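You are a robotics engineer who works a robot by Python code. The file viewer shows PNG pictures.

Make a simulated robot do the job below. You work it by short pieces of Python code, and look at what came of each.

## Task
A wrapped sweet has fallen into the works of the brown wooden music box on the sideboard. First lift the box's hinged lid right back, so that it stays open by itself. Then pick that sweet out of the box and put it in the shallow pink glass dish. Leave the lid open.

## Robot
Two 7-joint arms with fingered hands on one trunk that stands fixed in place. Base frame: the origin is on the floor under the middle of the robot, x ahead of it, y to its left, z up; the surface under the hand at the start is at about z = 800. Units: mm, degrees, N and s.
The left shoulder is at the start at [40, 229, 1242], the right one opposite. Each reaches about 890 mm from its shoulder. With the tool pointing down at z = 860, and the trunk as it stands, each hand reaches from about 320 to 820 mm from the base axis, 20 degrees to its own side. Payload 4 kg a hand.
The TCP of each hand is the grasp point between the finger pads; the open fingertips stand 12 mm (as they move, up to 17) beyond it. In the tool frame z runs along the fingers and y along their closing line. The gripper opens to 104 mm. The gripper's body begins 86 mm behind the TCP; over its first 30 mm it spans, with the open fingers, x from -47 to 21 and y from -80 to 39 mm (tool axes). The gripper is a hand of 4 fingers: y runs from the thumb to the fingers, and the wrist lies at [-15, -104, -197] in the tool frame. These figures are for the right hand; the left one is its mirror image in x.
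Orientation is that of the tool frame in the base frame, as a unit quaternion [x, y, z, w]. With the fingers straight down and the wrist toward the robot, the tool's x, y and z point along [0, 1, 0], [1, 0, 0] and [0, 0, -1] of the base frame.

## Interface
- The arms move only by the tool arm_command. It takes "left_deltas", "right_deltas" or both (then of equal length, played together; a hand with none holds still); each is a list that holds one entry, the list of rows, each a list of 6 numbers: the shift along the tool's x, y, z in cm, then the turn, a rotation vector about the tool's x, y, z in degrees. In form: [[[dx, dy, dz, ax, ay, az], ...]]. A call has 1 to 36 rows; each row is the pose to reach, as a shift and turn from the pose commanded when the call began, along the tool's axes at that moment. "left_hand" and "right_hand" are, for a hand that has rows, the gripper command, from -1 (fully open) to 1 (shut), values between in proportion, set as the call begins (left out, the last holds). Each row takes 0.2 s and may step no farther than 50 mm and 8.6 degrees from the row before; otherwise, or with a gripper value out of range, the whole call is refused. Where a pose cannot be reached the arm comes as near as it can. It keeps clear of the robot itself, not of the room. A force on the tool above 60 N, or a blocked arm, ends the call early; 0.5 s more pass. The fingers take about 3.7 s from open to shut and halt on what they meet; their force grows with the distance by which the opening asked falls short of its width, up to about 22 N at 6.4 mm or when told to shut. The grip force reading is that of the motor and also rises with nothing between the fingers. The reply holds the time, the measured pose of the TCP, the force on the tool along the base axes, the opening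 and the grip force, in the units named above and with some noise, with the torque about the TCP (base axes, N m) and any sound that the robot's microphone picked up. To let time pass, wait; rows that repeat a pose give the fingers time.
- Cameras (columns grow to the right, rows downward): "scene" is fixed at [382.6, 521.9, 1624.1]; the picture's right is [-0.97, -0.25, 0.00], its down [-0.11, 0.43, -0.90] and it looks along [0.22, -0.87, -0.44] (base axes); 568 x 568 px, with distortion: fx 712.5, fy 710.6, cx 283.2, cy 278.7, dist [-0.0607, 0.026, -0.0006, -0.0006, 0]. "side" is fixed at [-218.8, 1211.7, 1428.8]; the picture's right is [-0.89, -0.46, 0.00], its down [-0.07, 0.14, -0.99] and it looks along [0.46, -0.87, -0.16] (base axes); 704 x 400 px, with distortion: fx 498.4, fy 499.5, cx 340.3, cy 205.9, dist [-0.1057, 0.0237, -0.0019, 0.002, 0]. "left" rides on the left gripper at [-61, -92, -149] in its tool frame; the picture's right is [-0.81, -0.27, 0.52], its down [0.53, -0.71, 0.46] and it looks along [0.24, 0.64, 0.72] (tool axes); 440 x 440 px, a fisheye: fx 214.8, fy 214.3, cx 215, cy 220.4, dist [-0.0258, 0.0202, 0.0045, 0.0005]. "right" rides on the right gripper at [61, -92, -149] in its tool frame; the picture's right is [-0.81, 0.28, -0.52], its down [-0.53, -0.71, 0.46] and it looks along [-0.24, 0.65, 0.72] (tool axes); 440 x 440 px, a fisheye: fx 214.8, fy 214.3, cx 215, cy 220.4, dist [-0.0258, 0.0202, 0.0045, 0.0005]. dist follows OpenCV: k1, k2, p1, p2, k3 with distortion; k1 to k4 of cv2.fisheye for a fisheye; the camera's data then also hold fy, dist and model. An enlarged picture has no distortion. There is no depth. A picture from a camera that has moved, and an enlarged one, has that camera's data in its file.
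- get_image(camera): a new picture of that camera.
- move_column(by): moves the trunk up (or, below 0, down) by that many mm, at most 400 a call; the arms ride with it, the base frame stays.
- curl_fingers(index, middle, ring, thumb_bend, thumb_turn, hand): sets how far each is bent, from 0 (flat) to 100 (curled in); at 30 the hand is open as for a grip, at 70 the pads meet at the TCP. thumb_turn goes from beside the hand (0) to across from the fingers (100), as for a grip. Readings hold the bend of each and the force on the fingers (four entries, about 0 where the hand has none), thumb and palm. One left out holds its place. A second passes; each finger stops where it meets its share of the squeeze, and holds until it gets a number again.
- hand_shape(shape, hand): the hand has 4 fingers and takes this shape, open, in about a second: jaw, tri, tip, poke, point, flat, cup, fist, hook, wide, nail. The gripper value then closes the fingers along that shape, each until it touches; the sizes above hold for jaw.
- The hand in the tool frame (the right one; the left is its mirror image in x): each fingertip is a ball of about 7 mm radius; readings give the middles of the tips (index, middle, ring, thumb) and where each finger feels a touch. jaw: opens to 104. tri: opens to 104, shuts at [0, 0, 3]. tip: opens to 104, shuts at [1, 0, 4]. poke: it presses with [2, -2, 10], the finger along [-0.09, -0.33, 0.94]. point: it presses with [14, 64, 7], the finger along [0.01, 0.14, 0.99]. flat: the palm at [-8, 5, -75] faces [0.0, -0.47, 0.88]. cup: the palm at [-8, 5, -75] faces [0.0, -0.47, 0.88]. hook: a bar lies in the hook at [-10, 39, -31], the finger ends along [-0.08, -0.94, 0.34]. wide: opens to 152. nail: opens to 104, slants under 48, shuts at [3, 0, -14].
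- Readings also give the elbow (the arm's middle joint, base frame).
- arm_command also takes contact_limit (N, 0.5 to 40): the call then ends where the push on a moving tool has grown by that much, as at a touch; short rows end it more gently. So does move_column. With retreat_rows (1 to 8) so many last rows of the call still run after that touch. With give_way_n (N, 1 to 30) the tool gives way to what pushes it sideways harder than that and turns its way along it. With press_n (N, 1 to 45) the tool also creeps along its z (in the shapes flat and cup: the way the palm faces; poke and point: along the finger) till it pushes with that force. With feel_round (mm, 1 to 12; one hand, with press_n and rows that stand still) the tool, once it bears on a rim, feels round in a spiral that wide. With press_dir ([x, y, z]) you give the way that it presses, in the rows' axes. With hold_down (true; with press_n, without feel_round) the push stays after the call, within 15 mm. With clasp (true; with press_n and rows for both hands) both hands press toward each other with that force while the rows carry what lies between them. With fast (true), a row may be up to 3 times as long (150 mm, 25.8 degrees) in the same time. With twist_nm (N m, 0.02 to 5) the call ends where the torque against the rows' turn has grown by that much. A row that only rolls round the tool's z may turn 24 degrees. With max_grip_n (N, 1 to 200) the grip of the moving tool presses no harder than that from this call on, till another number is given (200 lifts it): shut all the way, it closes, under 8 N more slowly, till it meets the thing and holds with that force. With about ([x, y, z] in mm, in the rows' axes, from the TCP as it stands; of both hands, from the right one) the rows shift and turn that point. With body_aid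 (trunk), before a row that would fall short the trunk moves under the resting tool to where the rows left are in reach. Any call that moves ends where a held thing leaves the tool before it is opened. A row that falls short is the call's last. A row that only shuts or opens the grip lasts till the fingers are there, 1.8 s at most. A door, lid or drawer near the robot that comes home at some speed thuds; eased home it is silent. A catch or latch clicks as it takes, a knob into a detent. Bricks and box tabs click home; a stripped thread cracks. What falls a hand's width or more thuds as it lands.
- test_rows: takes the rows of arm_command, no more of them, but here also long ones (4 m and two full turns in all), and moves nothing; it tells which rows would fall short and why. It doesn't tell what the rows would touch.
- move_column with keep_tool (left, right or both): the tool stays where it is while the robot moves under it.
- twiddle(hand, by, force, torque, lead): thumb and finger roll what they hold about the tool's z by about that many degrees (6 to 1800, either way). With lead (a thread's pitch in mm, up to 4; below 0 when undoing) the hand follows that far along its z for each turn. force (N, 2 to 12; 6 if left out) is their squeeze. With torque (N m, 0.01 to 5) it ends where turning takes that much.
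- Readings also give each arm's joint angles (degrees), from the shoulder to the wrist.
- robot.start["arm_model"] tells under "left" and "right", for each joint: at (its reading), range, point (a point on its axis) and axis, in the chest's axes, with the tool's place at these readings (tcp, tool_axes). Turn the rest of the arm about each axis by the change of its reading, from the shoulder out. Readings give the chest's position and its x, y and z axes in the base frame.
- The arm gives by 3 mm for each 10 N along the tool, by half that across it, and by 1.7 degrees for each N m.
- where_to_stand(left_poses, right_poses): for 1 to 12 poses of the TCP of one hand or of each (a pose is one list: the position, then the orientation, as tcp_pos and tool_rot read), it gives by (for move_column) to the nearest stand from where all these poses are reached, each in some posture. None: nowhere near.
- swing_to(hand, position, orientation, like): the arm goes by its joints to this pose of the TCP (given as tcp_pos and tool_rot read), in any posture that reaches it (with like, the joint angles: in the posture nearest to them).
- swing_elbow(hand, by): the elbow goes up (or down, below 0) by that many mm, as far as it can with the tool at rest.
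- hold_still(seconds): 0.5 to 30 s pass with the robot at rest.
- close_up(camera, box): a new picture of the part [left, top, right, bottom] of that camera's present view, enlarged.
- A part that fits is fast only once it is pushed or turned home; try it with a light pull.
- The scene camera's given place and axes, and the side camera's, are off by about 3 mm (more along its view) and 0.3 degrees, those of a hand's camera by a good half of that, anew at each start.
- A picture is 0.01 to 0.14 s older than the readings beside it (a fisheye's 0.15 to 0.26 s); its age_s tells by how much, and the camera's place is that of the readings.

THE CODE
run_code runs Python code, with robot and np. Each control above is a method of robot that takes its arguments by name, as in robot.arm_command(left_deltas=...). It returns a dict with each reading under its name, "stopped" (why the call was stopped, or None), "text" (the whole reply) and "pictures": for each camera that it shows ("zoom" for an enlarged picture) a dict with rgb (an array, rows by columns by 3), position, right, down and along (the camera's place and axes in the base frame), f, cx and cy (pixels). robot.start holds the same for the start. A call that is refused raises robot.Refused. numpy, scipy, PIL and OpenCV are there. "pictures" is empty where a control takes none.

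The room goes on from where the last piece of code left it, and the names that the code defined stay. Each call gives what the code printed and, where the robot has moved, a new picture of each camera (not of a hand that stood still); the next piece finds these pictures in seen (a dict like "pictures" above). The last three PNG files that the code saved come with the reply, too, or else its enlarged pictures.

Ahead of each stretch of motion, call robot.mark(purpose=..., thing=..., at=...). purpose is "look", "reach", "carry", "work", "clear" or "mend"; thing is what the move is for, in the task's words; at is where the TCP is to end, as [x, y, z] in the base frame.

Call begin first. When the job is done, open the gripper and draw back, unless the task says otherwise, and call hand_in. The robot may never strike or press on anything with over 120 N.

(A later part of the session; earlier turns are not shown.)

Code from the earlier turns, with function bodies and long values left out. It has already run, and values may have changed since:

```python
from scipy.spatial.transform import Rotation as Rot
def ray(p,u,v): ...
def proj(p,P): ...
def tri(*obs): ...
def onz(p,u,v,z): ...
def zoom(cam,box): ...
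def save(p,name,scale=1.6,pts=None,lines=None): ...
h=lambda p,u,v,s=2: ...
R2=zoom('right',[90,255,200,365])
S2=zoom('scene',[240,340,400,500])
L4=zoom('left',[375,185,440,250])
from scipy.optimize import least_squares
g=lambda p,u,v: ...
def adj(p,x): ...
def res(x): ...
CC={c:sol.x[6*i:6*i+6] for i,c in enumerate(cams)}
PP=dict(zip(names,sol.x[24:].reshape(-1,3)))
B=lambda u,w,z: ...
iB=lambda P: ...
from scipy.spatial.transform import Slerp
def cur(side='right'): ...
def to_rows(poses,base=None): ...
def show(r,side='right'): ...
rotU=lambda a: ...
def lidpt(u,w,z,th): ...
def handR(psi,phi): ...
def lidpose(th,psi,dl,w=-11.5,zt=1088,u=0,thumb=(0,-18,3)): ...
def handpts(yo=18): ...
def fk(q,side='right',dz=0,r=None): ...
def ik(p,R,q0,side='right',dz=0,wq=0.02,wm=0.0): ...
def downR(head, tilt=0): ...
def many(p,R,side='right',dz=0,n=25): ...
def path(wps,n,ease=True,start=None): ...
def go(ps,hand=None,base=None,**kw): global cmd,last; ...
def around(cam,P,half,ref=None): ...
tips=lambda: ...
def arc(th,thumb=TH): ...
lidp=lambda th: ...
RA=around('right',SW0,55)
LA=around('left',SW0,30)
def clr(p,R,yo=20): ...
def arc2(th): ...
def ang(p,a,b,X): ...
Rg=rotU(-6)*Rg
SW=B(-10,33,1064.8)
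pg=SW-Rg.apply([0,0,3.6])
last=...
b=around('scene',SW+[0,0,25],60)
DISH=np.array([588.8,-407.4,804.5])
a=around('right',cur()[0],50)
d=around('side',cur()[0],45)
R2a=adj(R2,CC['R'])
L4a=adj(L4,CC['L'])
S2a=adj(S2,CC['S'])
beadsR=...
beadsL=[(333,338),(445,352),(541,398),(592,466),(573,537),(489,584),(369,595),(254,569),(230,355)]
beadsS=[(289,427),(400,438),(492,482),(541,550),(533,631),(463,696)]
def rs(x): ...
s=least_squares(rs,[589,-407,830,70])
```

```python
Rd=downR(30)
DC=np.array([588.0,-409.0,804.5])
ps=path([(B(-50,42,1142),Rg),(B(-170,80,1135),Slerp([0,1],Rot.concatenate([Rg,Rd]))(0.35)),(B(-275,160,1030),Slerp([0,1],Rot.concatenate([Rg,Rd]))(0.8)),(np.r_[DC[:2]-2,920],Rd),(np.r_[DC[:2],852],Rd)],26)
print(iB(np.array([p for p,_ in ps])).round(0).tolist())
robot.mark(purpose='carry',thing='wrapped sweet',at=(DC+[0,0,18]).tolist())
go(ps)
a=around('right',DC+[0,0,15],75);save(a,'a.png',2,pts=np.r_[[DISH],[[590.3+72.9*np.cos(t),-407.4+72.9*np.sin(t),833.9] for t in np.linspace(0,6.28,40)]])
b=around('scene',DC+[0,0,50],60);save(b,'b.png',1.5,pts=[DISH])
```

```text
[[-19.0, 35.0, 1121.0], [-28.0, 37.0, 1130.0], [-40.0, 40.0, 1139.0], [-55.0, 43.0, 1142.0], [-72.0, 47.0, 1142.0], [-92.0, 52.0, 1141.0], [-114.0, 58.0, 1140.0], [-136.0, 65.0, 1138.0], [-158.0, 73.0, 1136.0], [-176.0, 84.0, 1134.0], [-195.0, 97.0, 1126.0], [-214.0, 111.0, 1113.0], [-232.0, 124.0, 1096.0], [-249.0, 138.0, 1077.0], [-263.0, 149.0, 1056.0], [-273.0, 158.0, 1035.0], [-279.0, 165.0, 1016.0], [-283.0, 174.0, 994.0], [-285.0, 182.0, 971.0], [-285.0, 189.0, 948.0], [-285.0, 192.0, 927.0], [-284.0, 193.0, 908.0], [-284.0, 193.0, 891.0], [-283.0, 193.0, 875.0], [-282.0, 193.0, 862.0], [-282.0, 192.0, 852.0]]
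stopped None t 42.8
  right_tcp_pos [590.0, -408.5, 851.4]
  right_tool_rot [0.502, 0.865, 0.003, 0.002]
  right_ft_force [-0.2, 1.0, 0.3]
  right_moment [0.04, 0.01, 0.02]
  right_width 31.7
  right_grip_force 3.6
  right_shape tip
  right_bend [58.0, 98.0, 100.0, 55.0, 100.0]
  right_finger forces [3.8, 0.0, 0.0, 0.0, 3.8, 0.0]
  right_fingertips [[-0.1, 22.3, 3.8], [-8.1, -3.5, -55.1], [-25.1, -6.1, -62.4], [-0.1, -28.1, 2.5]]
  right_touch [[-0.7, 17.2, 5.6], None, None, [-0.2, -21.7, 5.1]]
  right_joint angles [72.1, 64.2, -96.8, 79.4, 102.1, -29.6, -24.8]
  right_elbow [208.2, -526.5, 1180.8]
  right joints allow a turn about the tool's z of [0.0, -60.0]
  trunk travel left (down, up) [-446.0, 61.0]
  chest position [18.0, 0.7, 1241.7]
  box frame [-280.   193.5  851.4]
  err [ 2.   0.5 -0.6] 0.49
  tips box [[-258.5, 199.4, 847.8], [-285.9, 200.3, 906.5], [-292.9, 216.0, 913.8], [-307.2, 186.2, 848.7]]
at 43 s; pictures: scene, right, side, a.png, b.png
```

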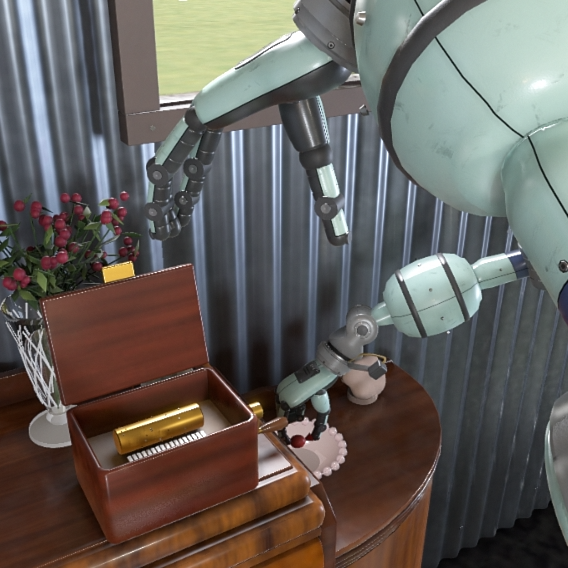

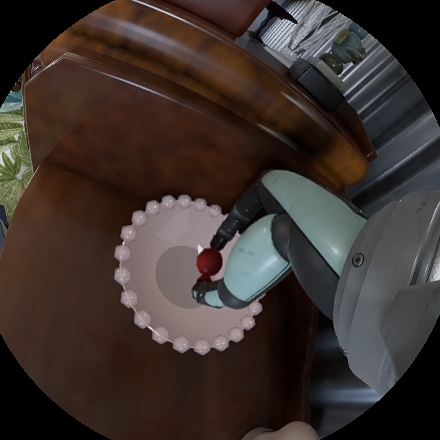

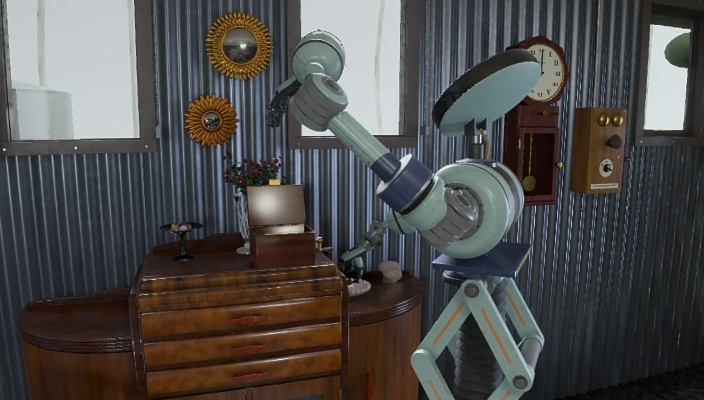

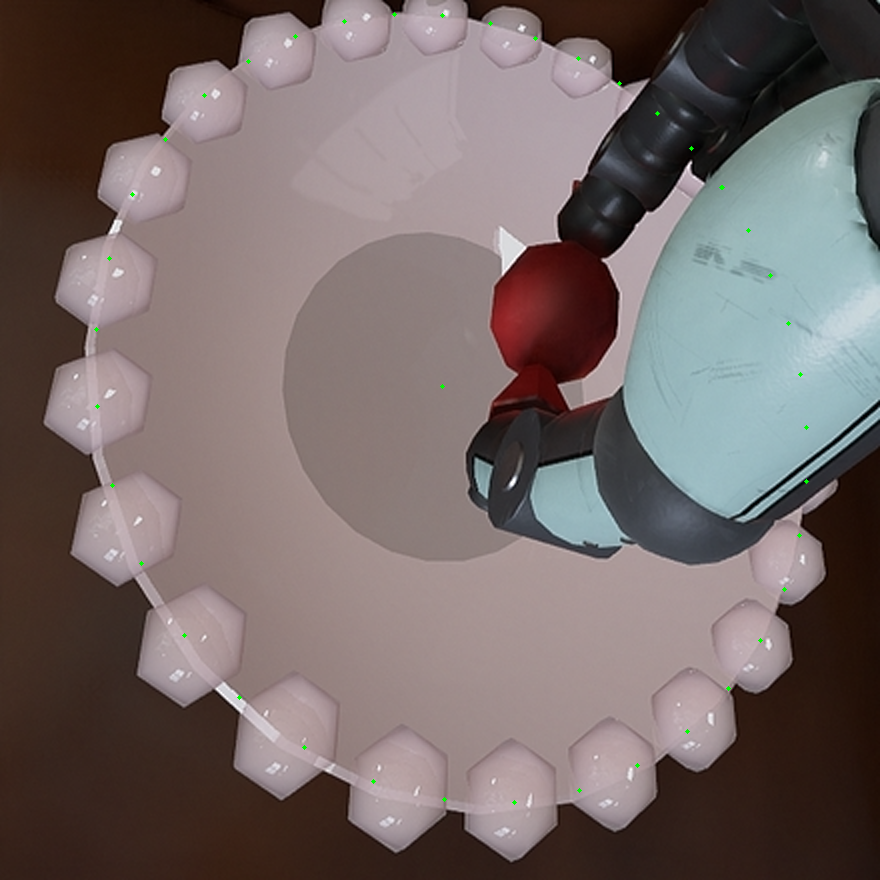

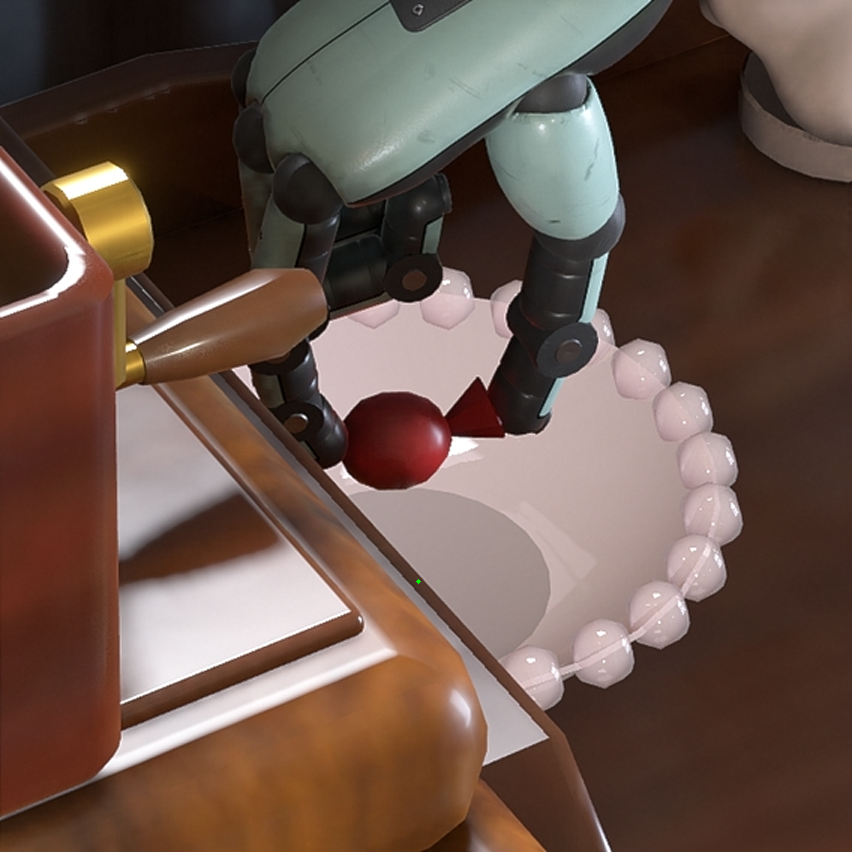

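```python
fa=[(420,232),(330,270),(283,385),(320,500),(440,561),(510,546)];fb=[(420,491),(515,520),(551,592),(530,640)];fr=[(380,275),(432,325),(500,255),(447,206)]
s=least_squares(lambda x:[np.linalg.norm(onz(*f(p,*q),x[2])[:2]-x[:2])-x[3] for f,p,Q in((h,a,fa),(g,b,fb),(h,R2a,fr)) for q in Q],[589,-407,805,34]);print('floor',s.x,np.std(s.fun))
sc,e=tri(h(a,555,312),g(b,396,440));print('sweet',sc,e)
drop=np.clip(sc[2]-12-s.x[2],24,32);print('drop',drop)
tgt=np.r_[589.5,-407.5,cur()[0][2]-drop]
robot.mark(purpose='carry',thing='wrapped sweet',at=tgt.tolist())
p0,R0=cur()
go([(p0+(tgt-p0)*x,R0) for x in(.13,.29,.45,.6,.73,.84,.92,.97,1)],contact_limit=2)
a=around('right',DC+[0,0,15],55);save(a,'a.png',2)
b=around('scene',DC+[0,0,30],48);save(b,'b.png',1.5)
```

```text
floor [ 590.6 -407.8  802.9   34.8] 0.3076427992534135
sweet [ 594.3 -407.5  845.7] [0.7, 0.7]
drop 30.839648510120014
stopped stopped in row 9 (right hand): the force on the tool changed by as much as was asked; the commanded pose now lies on the row's line, as far along as the tool got t 45.2
  right_tcp_pos [588.6, -408.7, 823.3]
  right_tool_rot [0.502, 0.865, 0.003, 0.002]
  right_ft_force [0.2, -0.1, 1.2]
  right_moment [-0.01, -0.03, 0.02]
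  right_width 32.5
  right_grip_force 3.9
  right_shape tip
  right_bend [58.0, 98.0, 100.0, 55.0, 100.0]
  right_finger forces [3.8, 0.1, 0.0, 0.0, 3.6, 0.0]
  right_fingertips [[-0.1, 22.3, 3.8], [-8.1, -3.5, -55.1], [-25.1, -6.1, -62.4], [-0.1, -28.1, 2.5]]
  right_touch [[-0.8, 18.0, 4.7], None, None, [0.0, -22.0, 4.9]]
  right_joint angles [68.2, 62.3, -95.7, 76.5, 103.9, -27.2, -28.0]
  right_elbow [214.1, -519.8, 1165.3]
  right joints allow a turn about the tool's z of [0.0, -50.0]
  trunk travel left (down, up) [-442.0, 65.0]
  chest position [17.8, 0.9, 1241.7]
  box frame [-281.2  192.6  823.3]
  err [-0.9 -1.2  2.7] 0.0
  tips box [[-259.6, 198.6, 819.7], [-287.0, 199.4, 878.4], [-294.0, 215.1, 885.7], [-308.3, 185.4, 820.6]]
at 45 s; pictures: scene, right, side, a.png, b.png
```

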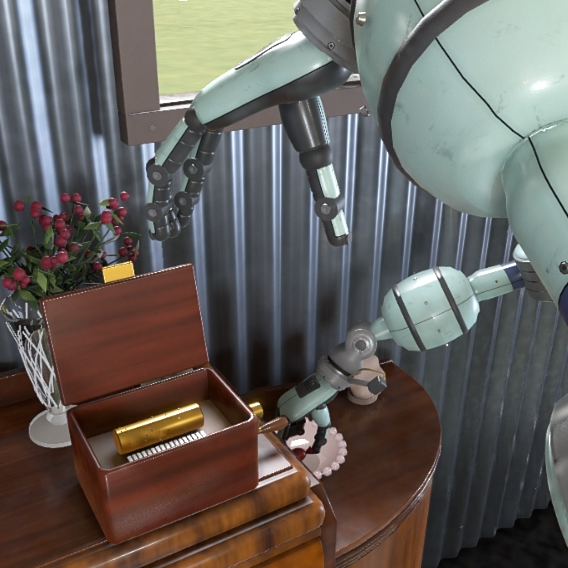

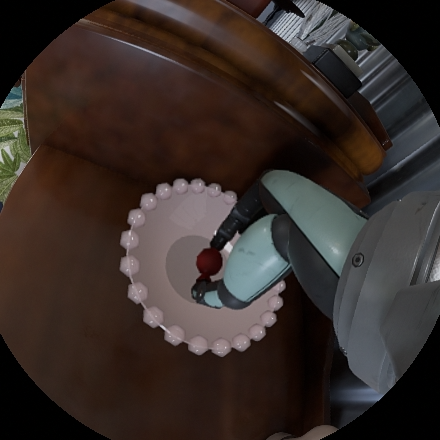

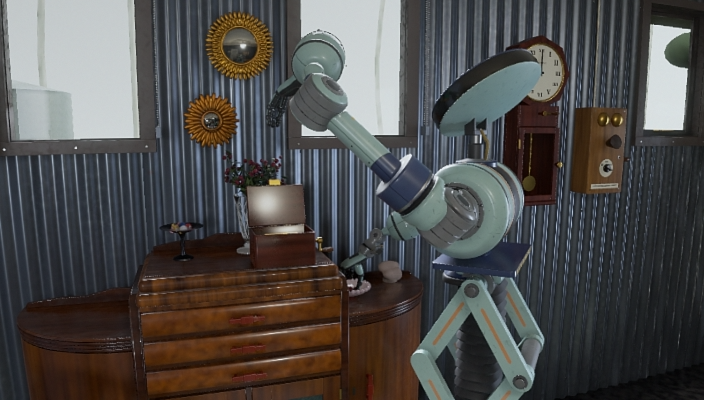

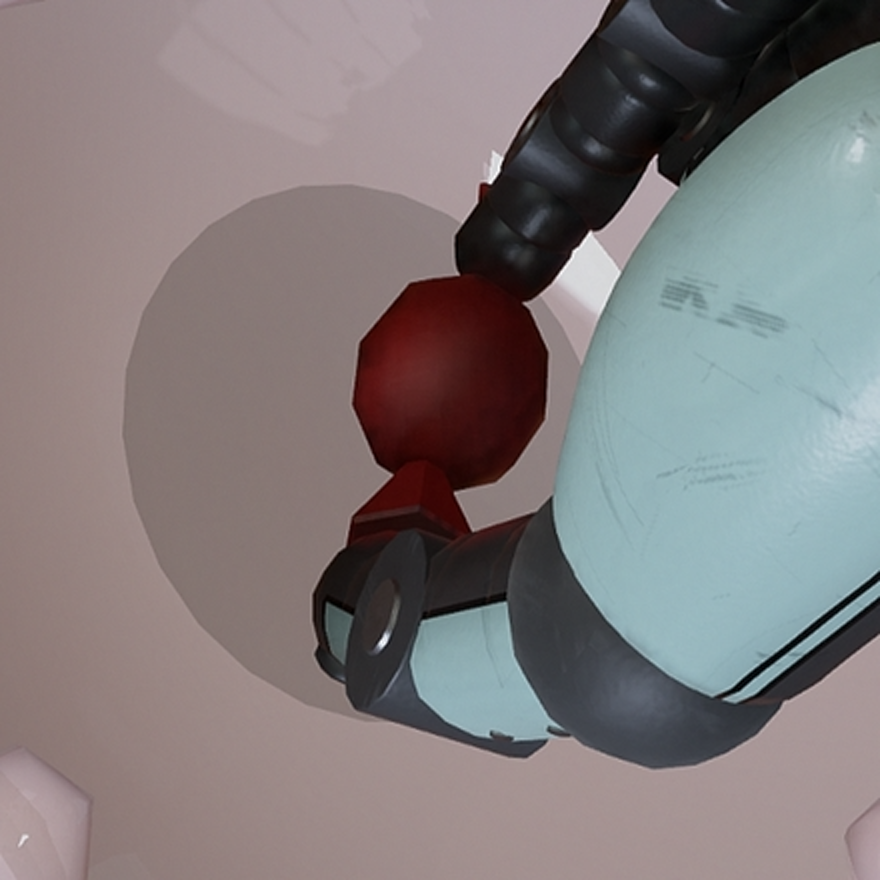

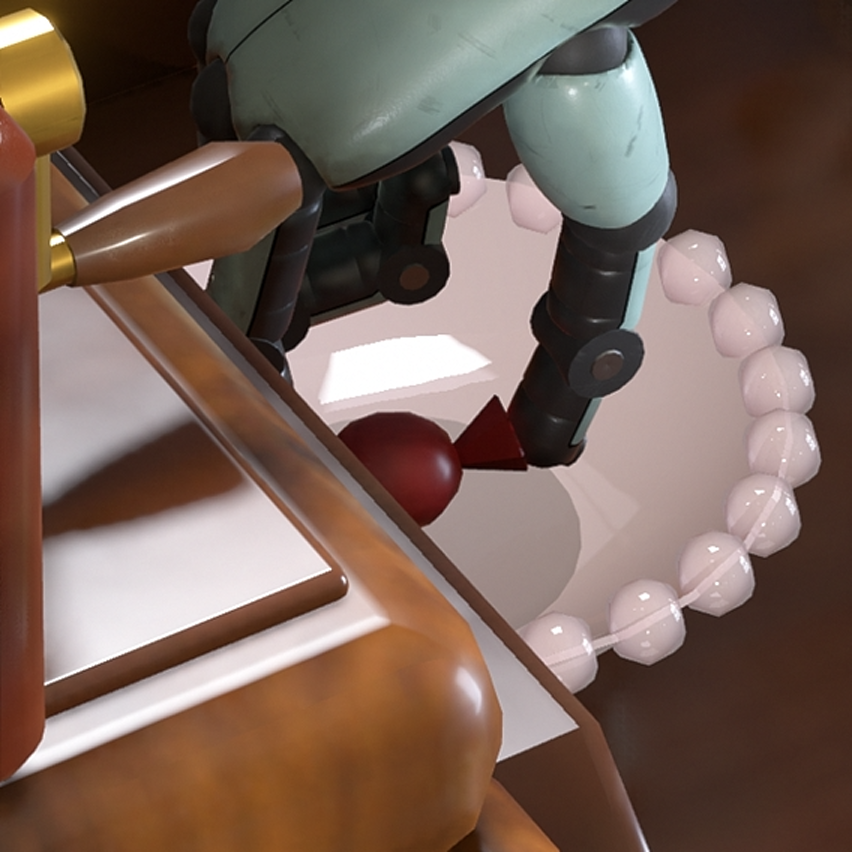

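```python
robot.mark(purpose='clear',thing='wrapped sweet',at=cur()[0].tolist())
last=robot.arm_command(right_deltas=[[[0]*6]],right_hand=-0.3);show(last)
a=around('right',DC+[0,0,15],55);save(a,'a.png',2)
```

```text
stopped None t 47.0
  right_tcp_pos [588.7, -408.8, 822.9]
  right_tool_rot [0.502, 0.865, 0.003, 0.002]
  right_ft_force [0.6, 0.1, -0.9]
  right_mean force [-0.14, 0.13, 0.33]
  right_moment [0.0, -0.04, -0.01]
  right_width 71.1
  right_grip_force 0.0
  right_shape tip
  right_bend [44.0, 93.0, 95.0, 43.0, 100.0]
  right_finger forces [0.0, 0.1, 0.0, 0.0, 0.0, 0.0]
  right_fingertips [[-0.1, 39.2, 3.1], [-8.7, -4.5, -47.2], [-24.5, -7.6, -56.2], [0.6, -42.2, 2.7]]
  right_joint angles [68.1, 62.3, -95.7, 76.4, 103.9, -27.2, -28.0]
  right_elbow [214.1, -519.8, 1165.3]
  right joints allow a turn about the tool's z of [0.0, -50.0]
  trunk travel left (down, up) [-442.0, 65.0]
  chest position [17.9, 0.7, 1241.7]
  box frame [-281.2  192.8  822.9]
at 47 s; pictures: scene, right, side, a.png
```

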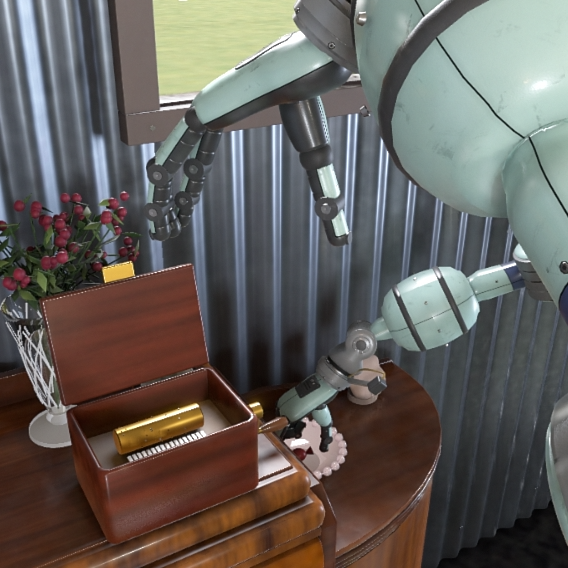

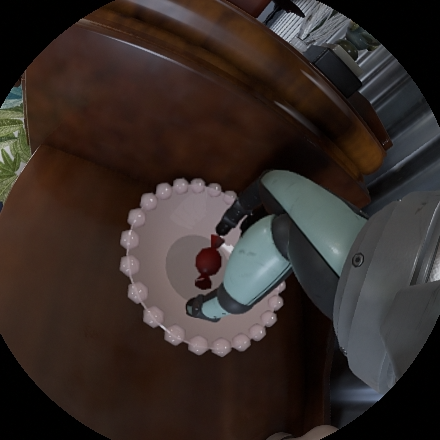

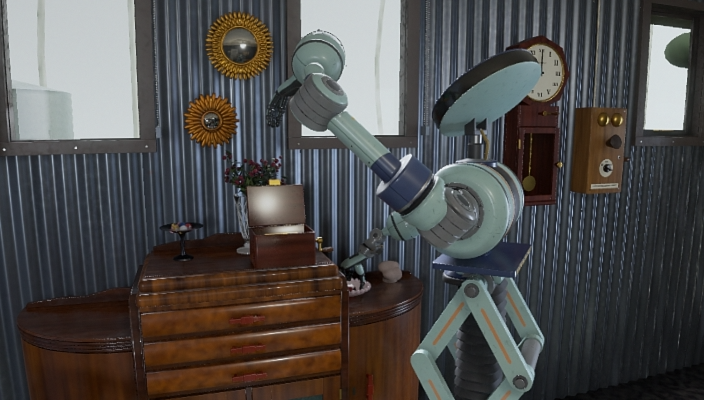

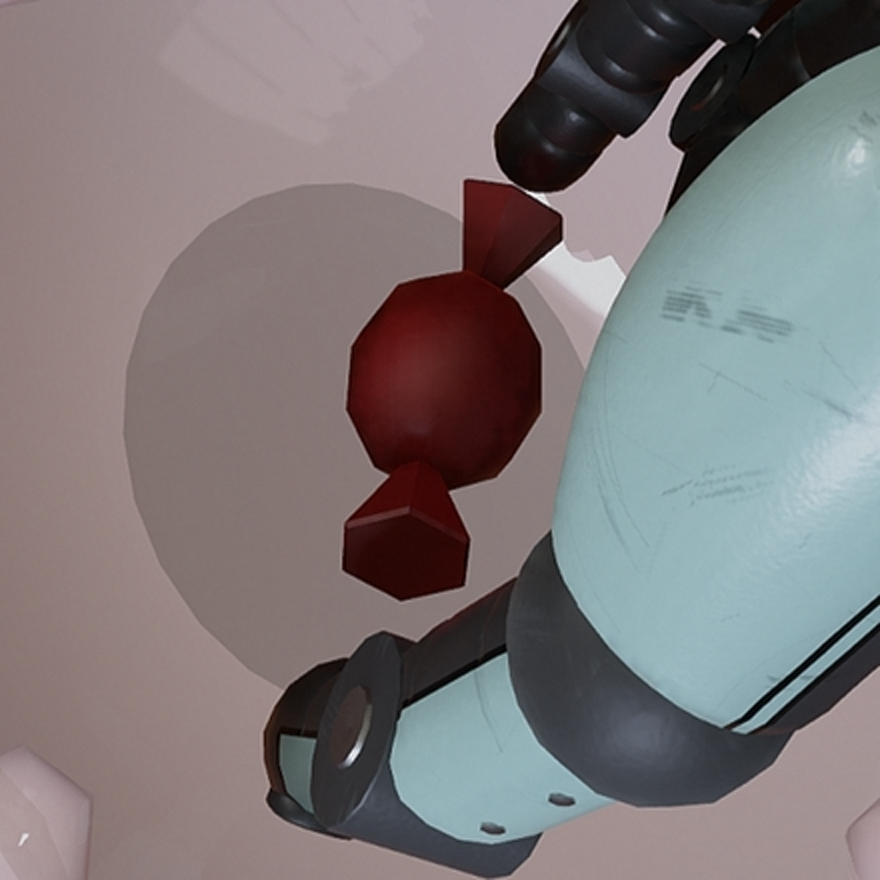

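```python
p0,R0=cur()
end=B(-345,140,1020)
robot.mark(purpose='clear',thing='wrapped sweet',at=end.tolist())
go(path([(p0+[0,0,45],R0),(end,R0)],11),hand=-1)
a=around('right',DC+[0,0,15],45);save(a,'a.png',2,pts=[[590.3+72.9*np.cos(t),-407.4+72.9*np.sin(t),833.9] for t in np.linspace(0,6.28,20)])
b=around('scene',B(-60,100,1080),190);save(b,'b.png',1.6,pts=np.r_[lidp(105.5),[PP['FLb'],PP['birdtop'],PP['fl6'],PP['crankend']]])
```

```text
stopped None t 50.0
  right_tcp_pos [508.7, -415.8, 1017.1]
  right_tool_rot [0.502, 0.865, 0.001, 0.003]
  right_ft_force [-0.7, -0.4, -0.8]
  right_moment [0.03, -0.01, 0.01]
  right_width 97.2
  right_grip_force 0.1
  right_shape tip
  right_bend [31.0, 93.0, 95.0, 31.0, 97.0]
  right_finger forces [0.1, 0.0, 0.0, 0.1, 0.0, 0.0]
  right_fingertips [[0.2, 58.1, 1.1], [-8.7, -4.5, -47.2], [-24.5, -7.6, -56.2], [0.4, -59.2, 1.5]]
  right_joint angles [90.0, 84.4, -93.3, 106.2, 95.0, -49.2, -10.5]
  right_elbow [102.3, -569.2, 1232.6]
  right joints allow a turn about the tool's z of [170.0, -160.0]
  trunk travel left (down, up) [-442.0, 65.0]
  chest position [16.3, 0.7, 1239.5]
  box frame [-342.8  141.3 1017.1]
  err [ 2.5  0.7 -2.9] 0.26
  tips box [[-286.6, 156.3, 1016.3], [-349.5, 148.2, 1064.3], [-356.7, 162.6, 1073.4], [-399.8, 125.4, 1015.3]]
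at 53 s; pictures: scene, right, side, a.png, b.png
```

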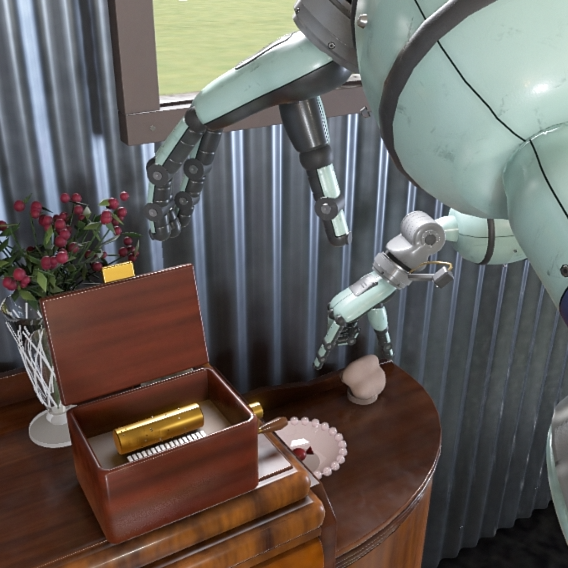

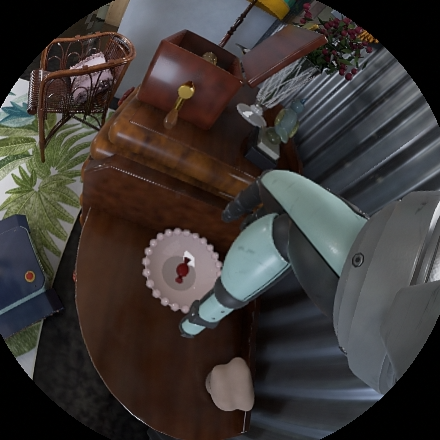

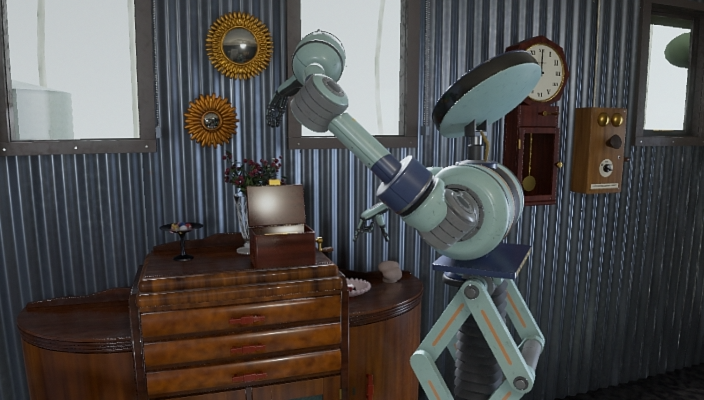

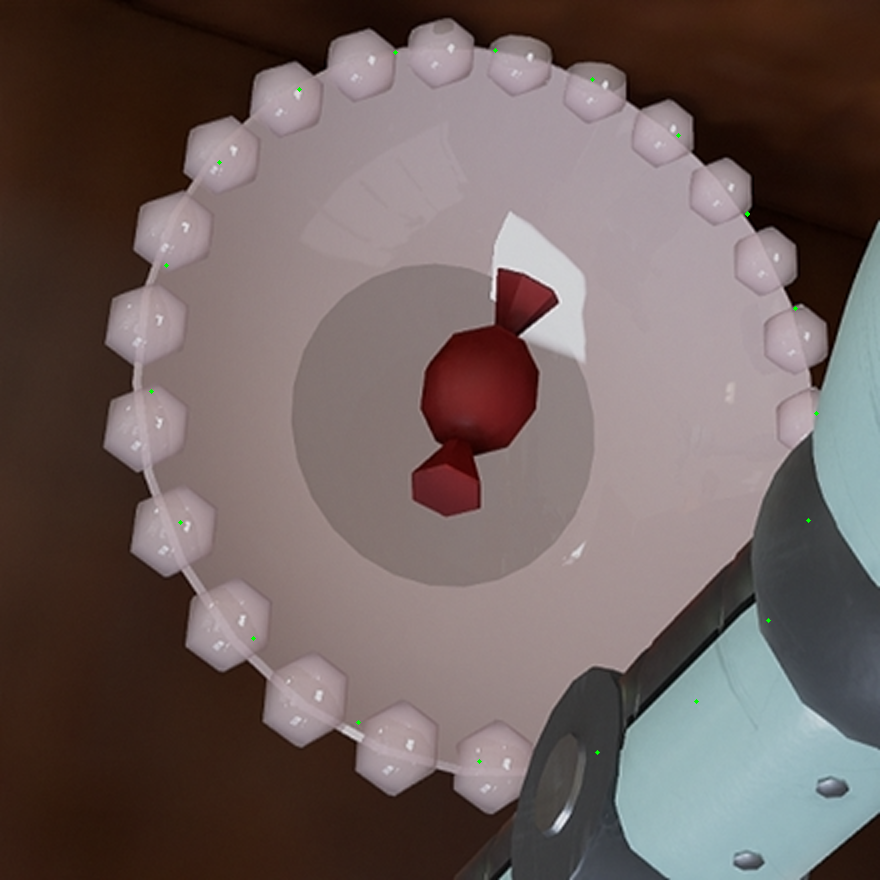

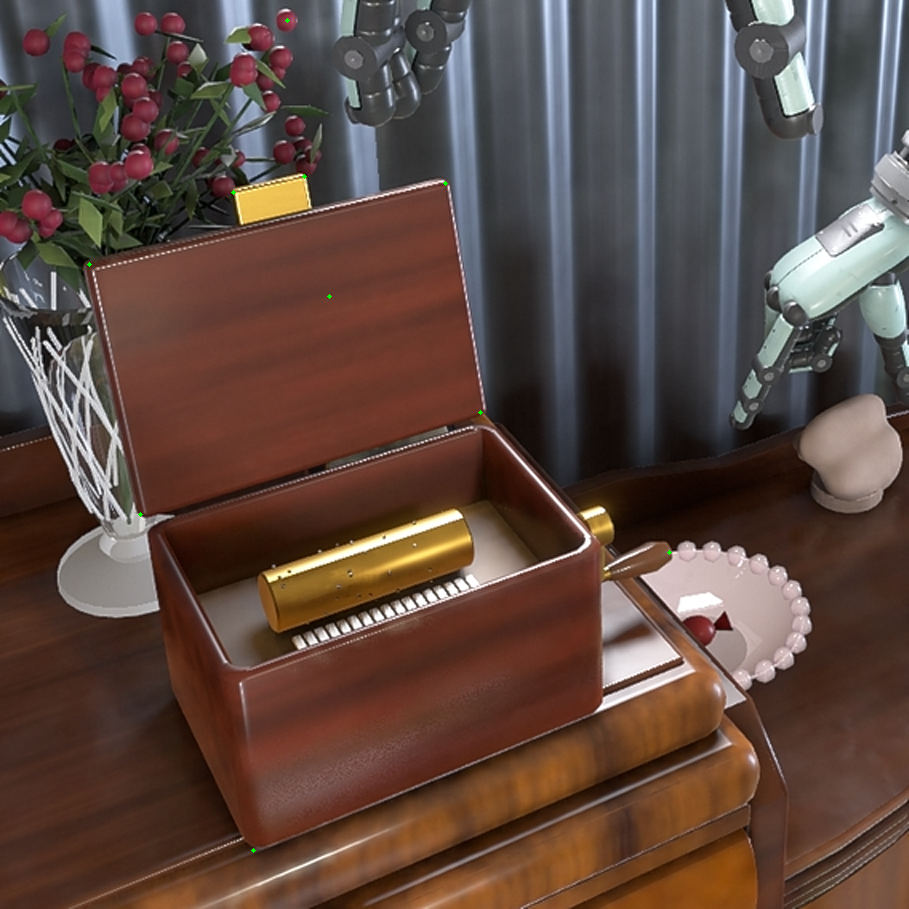

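Request:
hand_in()

```text
Handed in.
```

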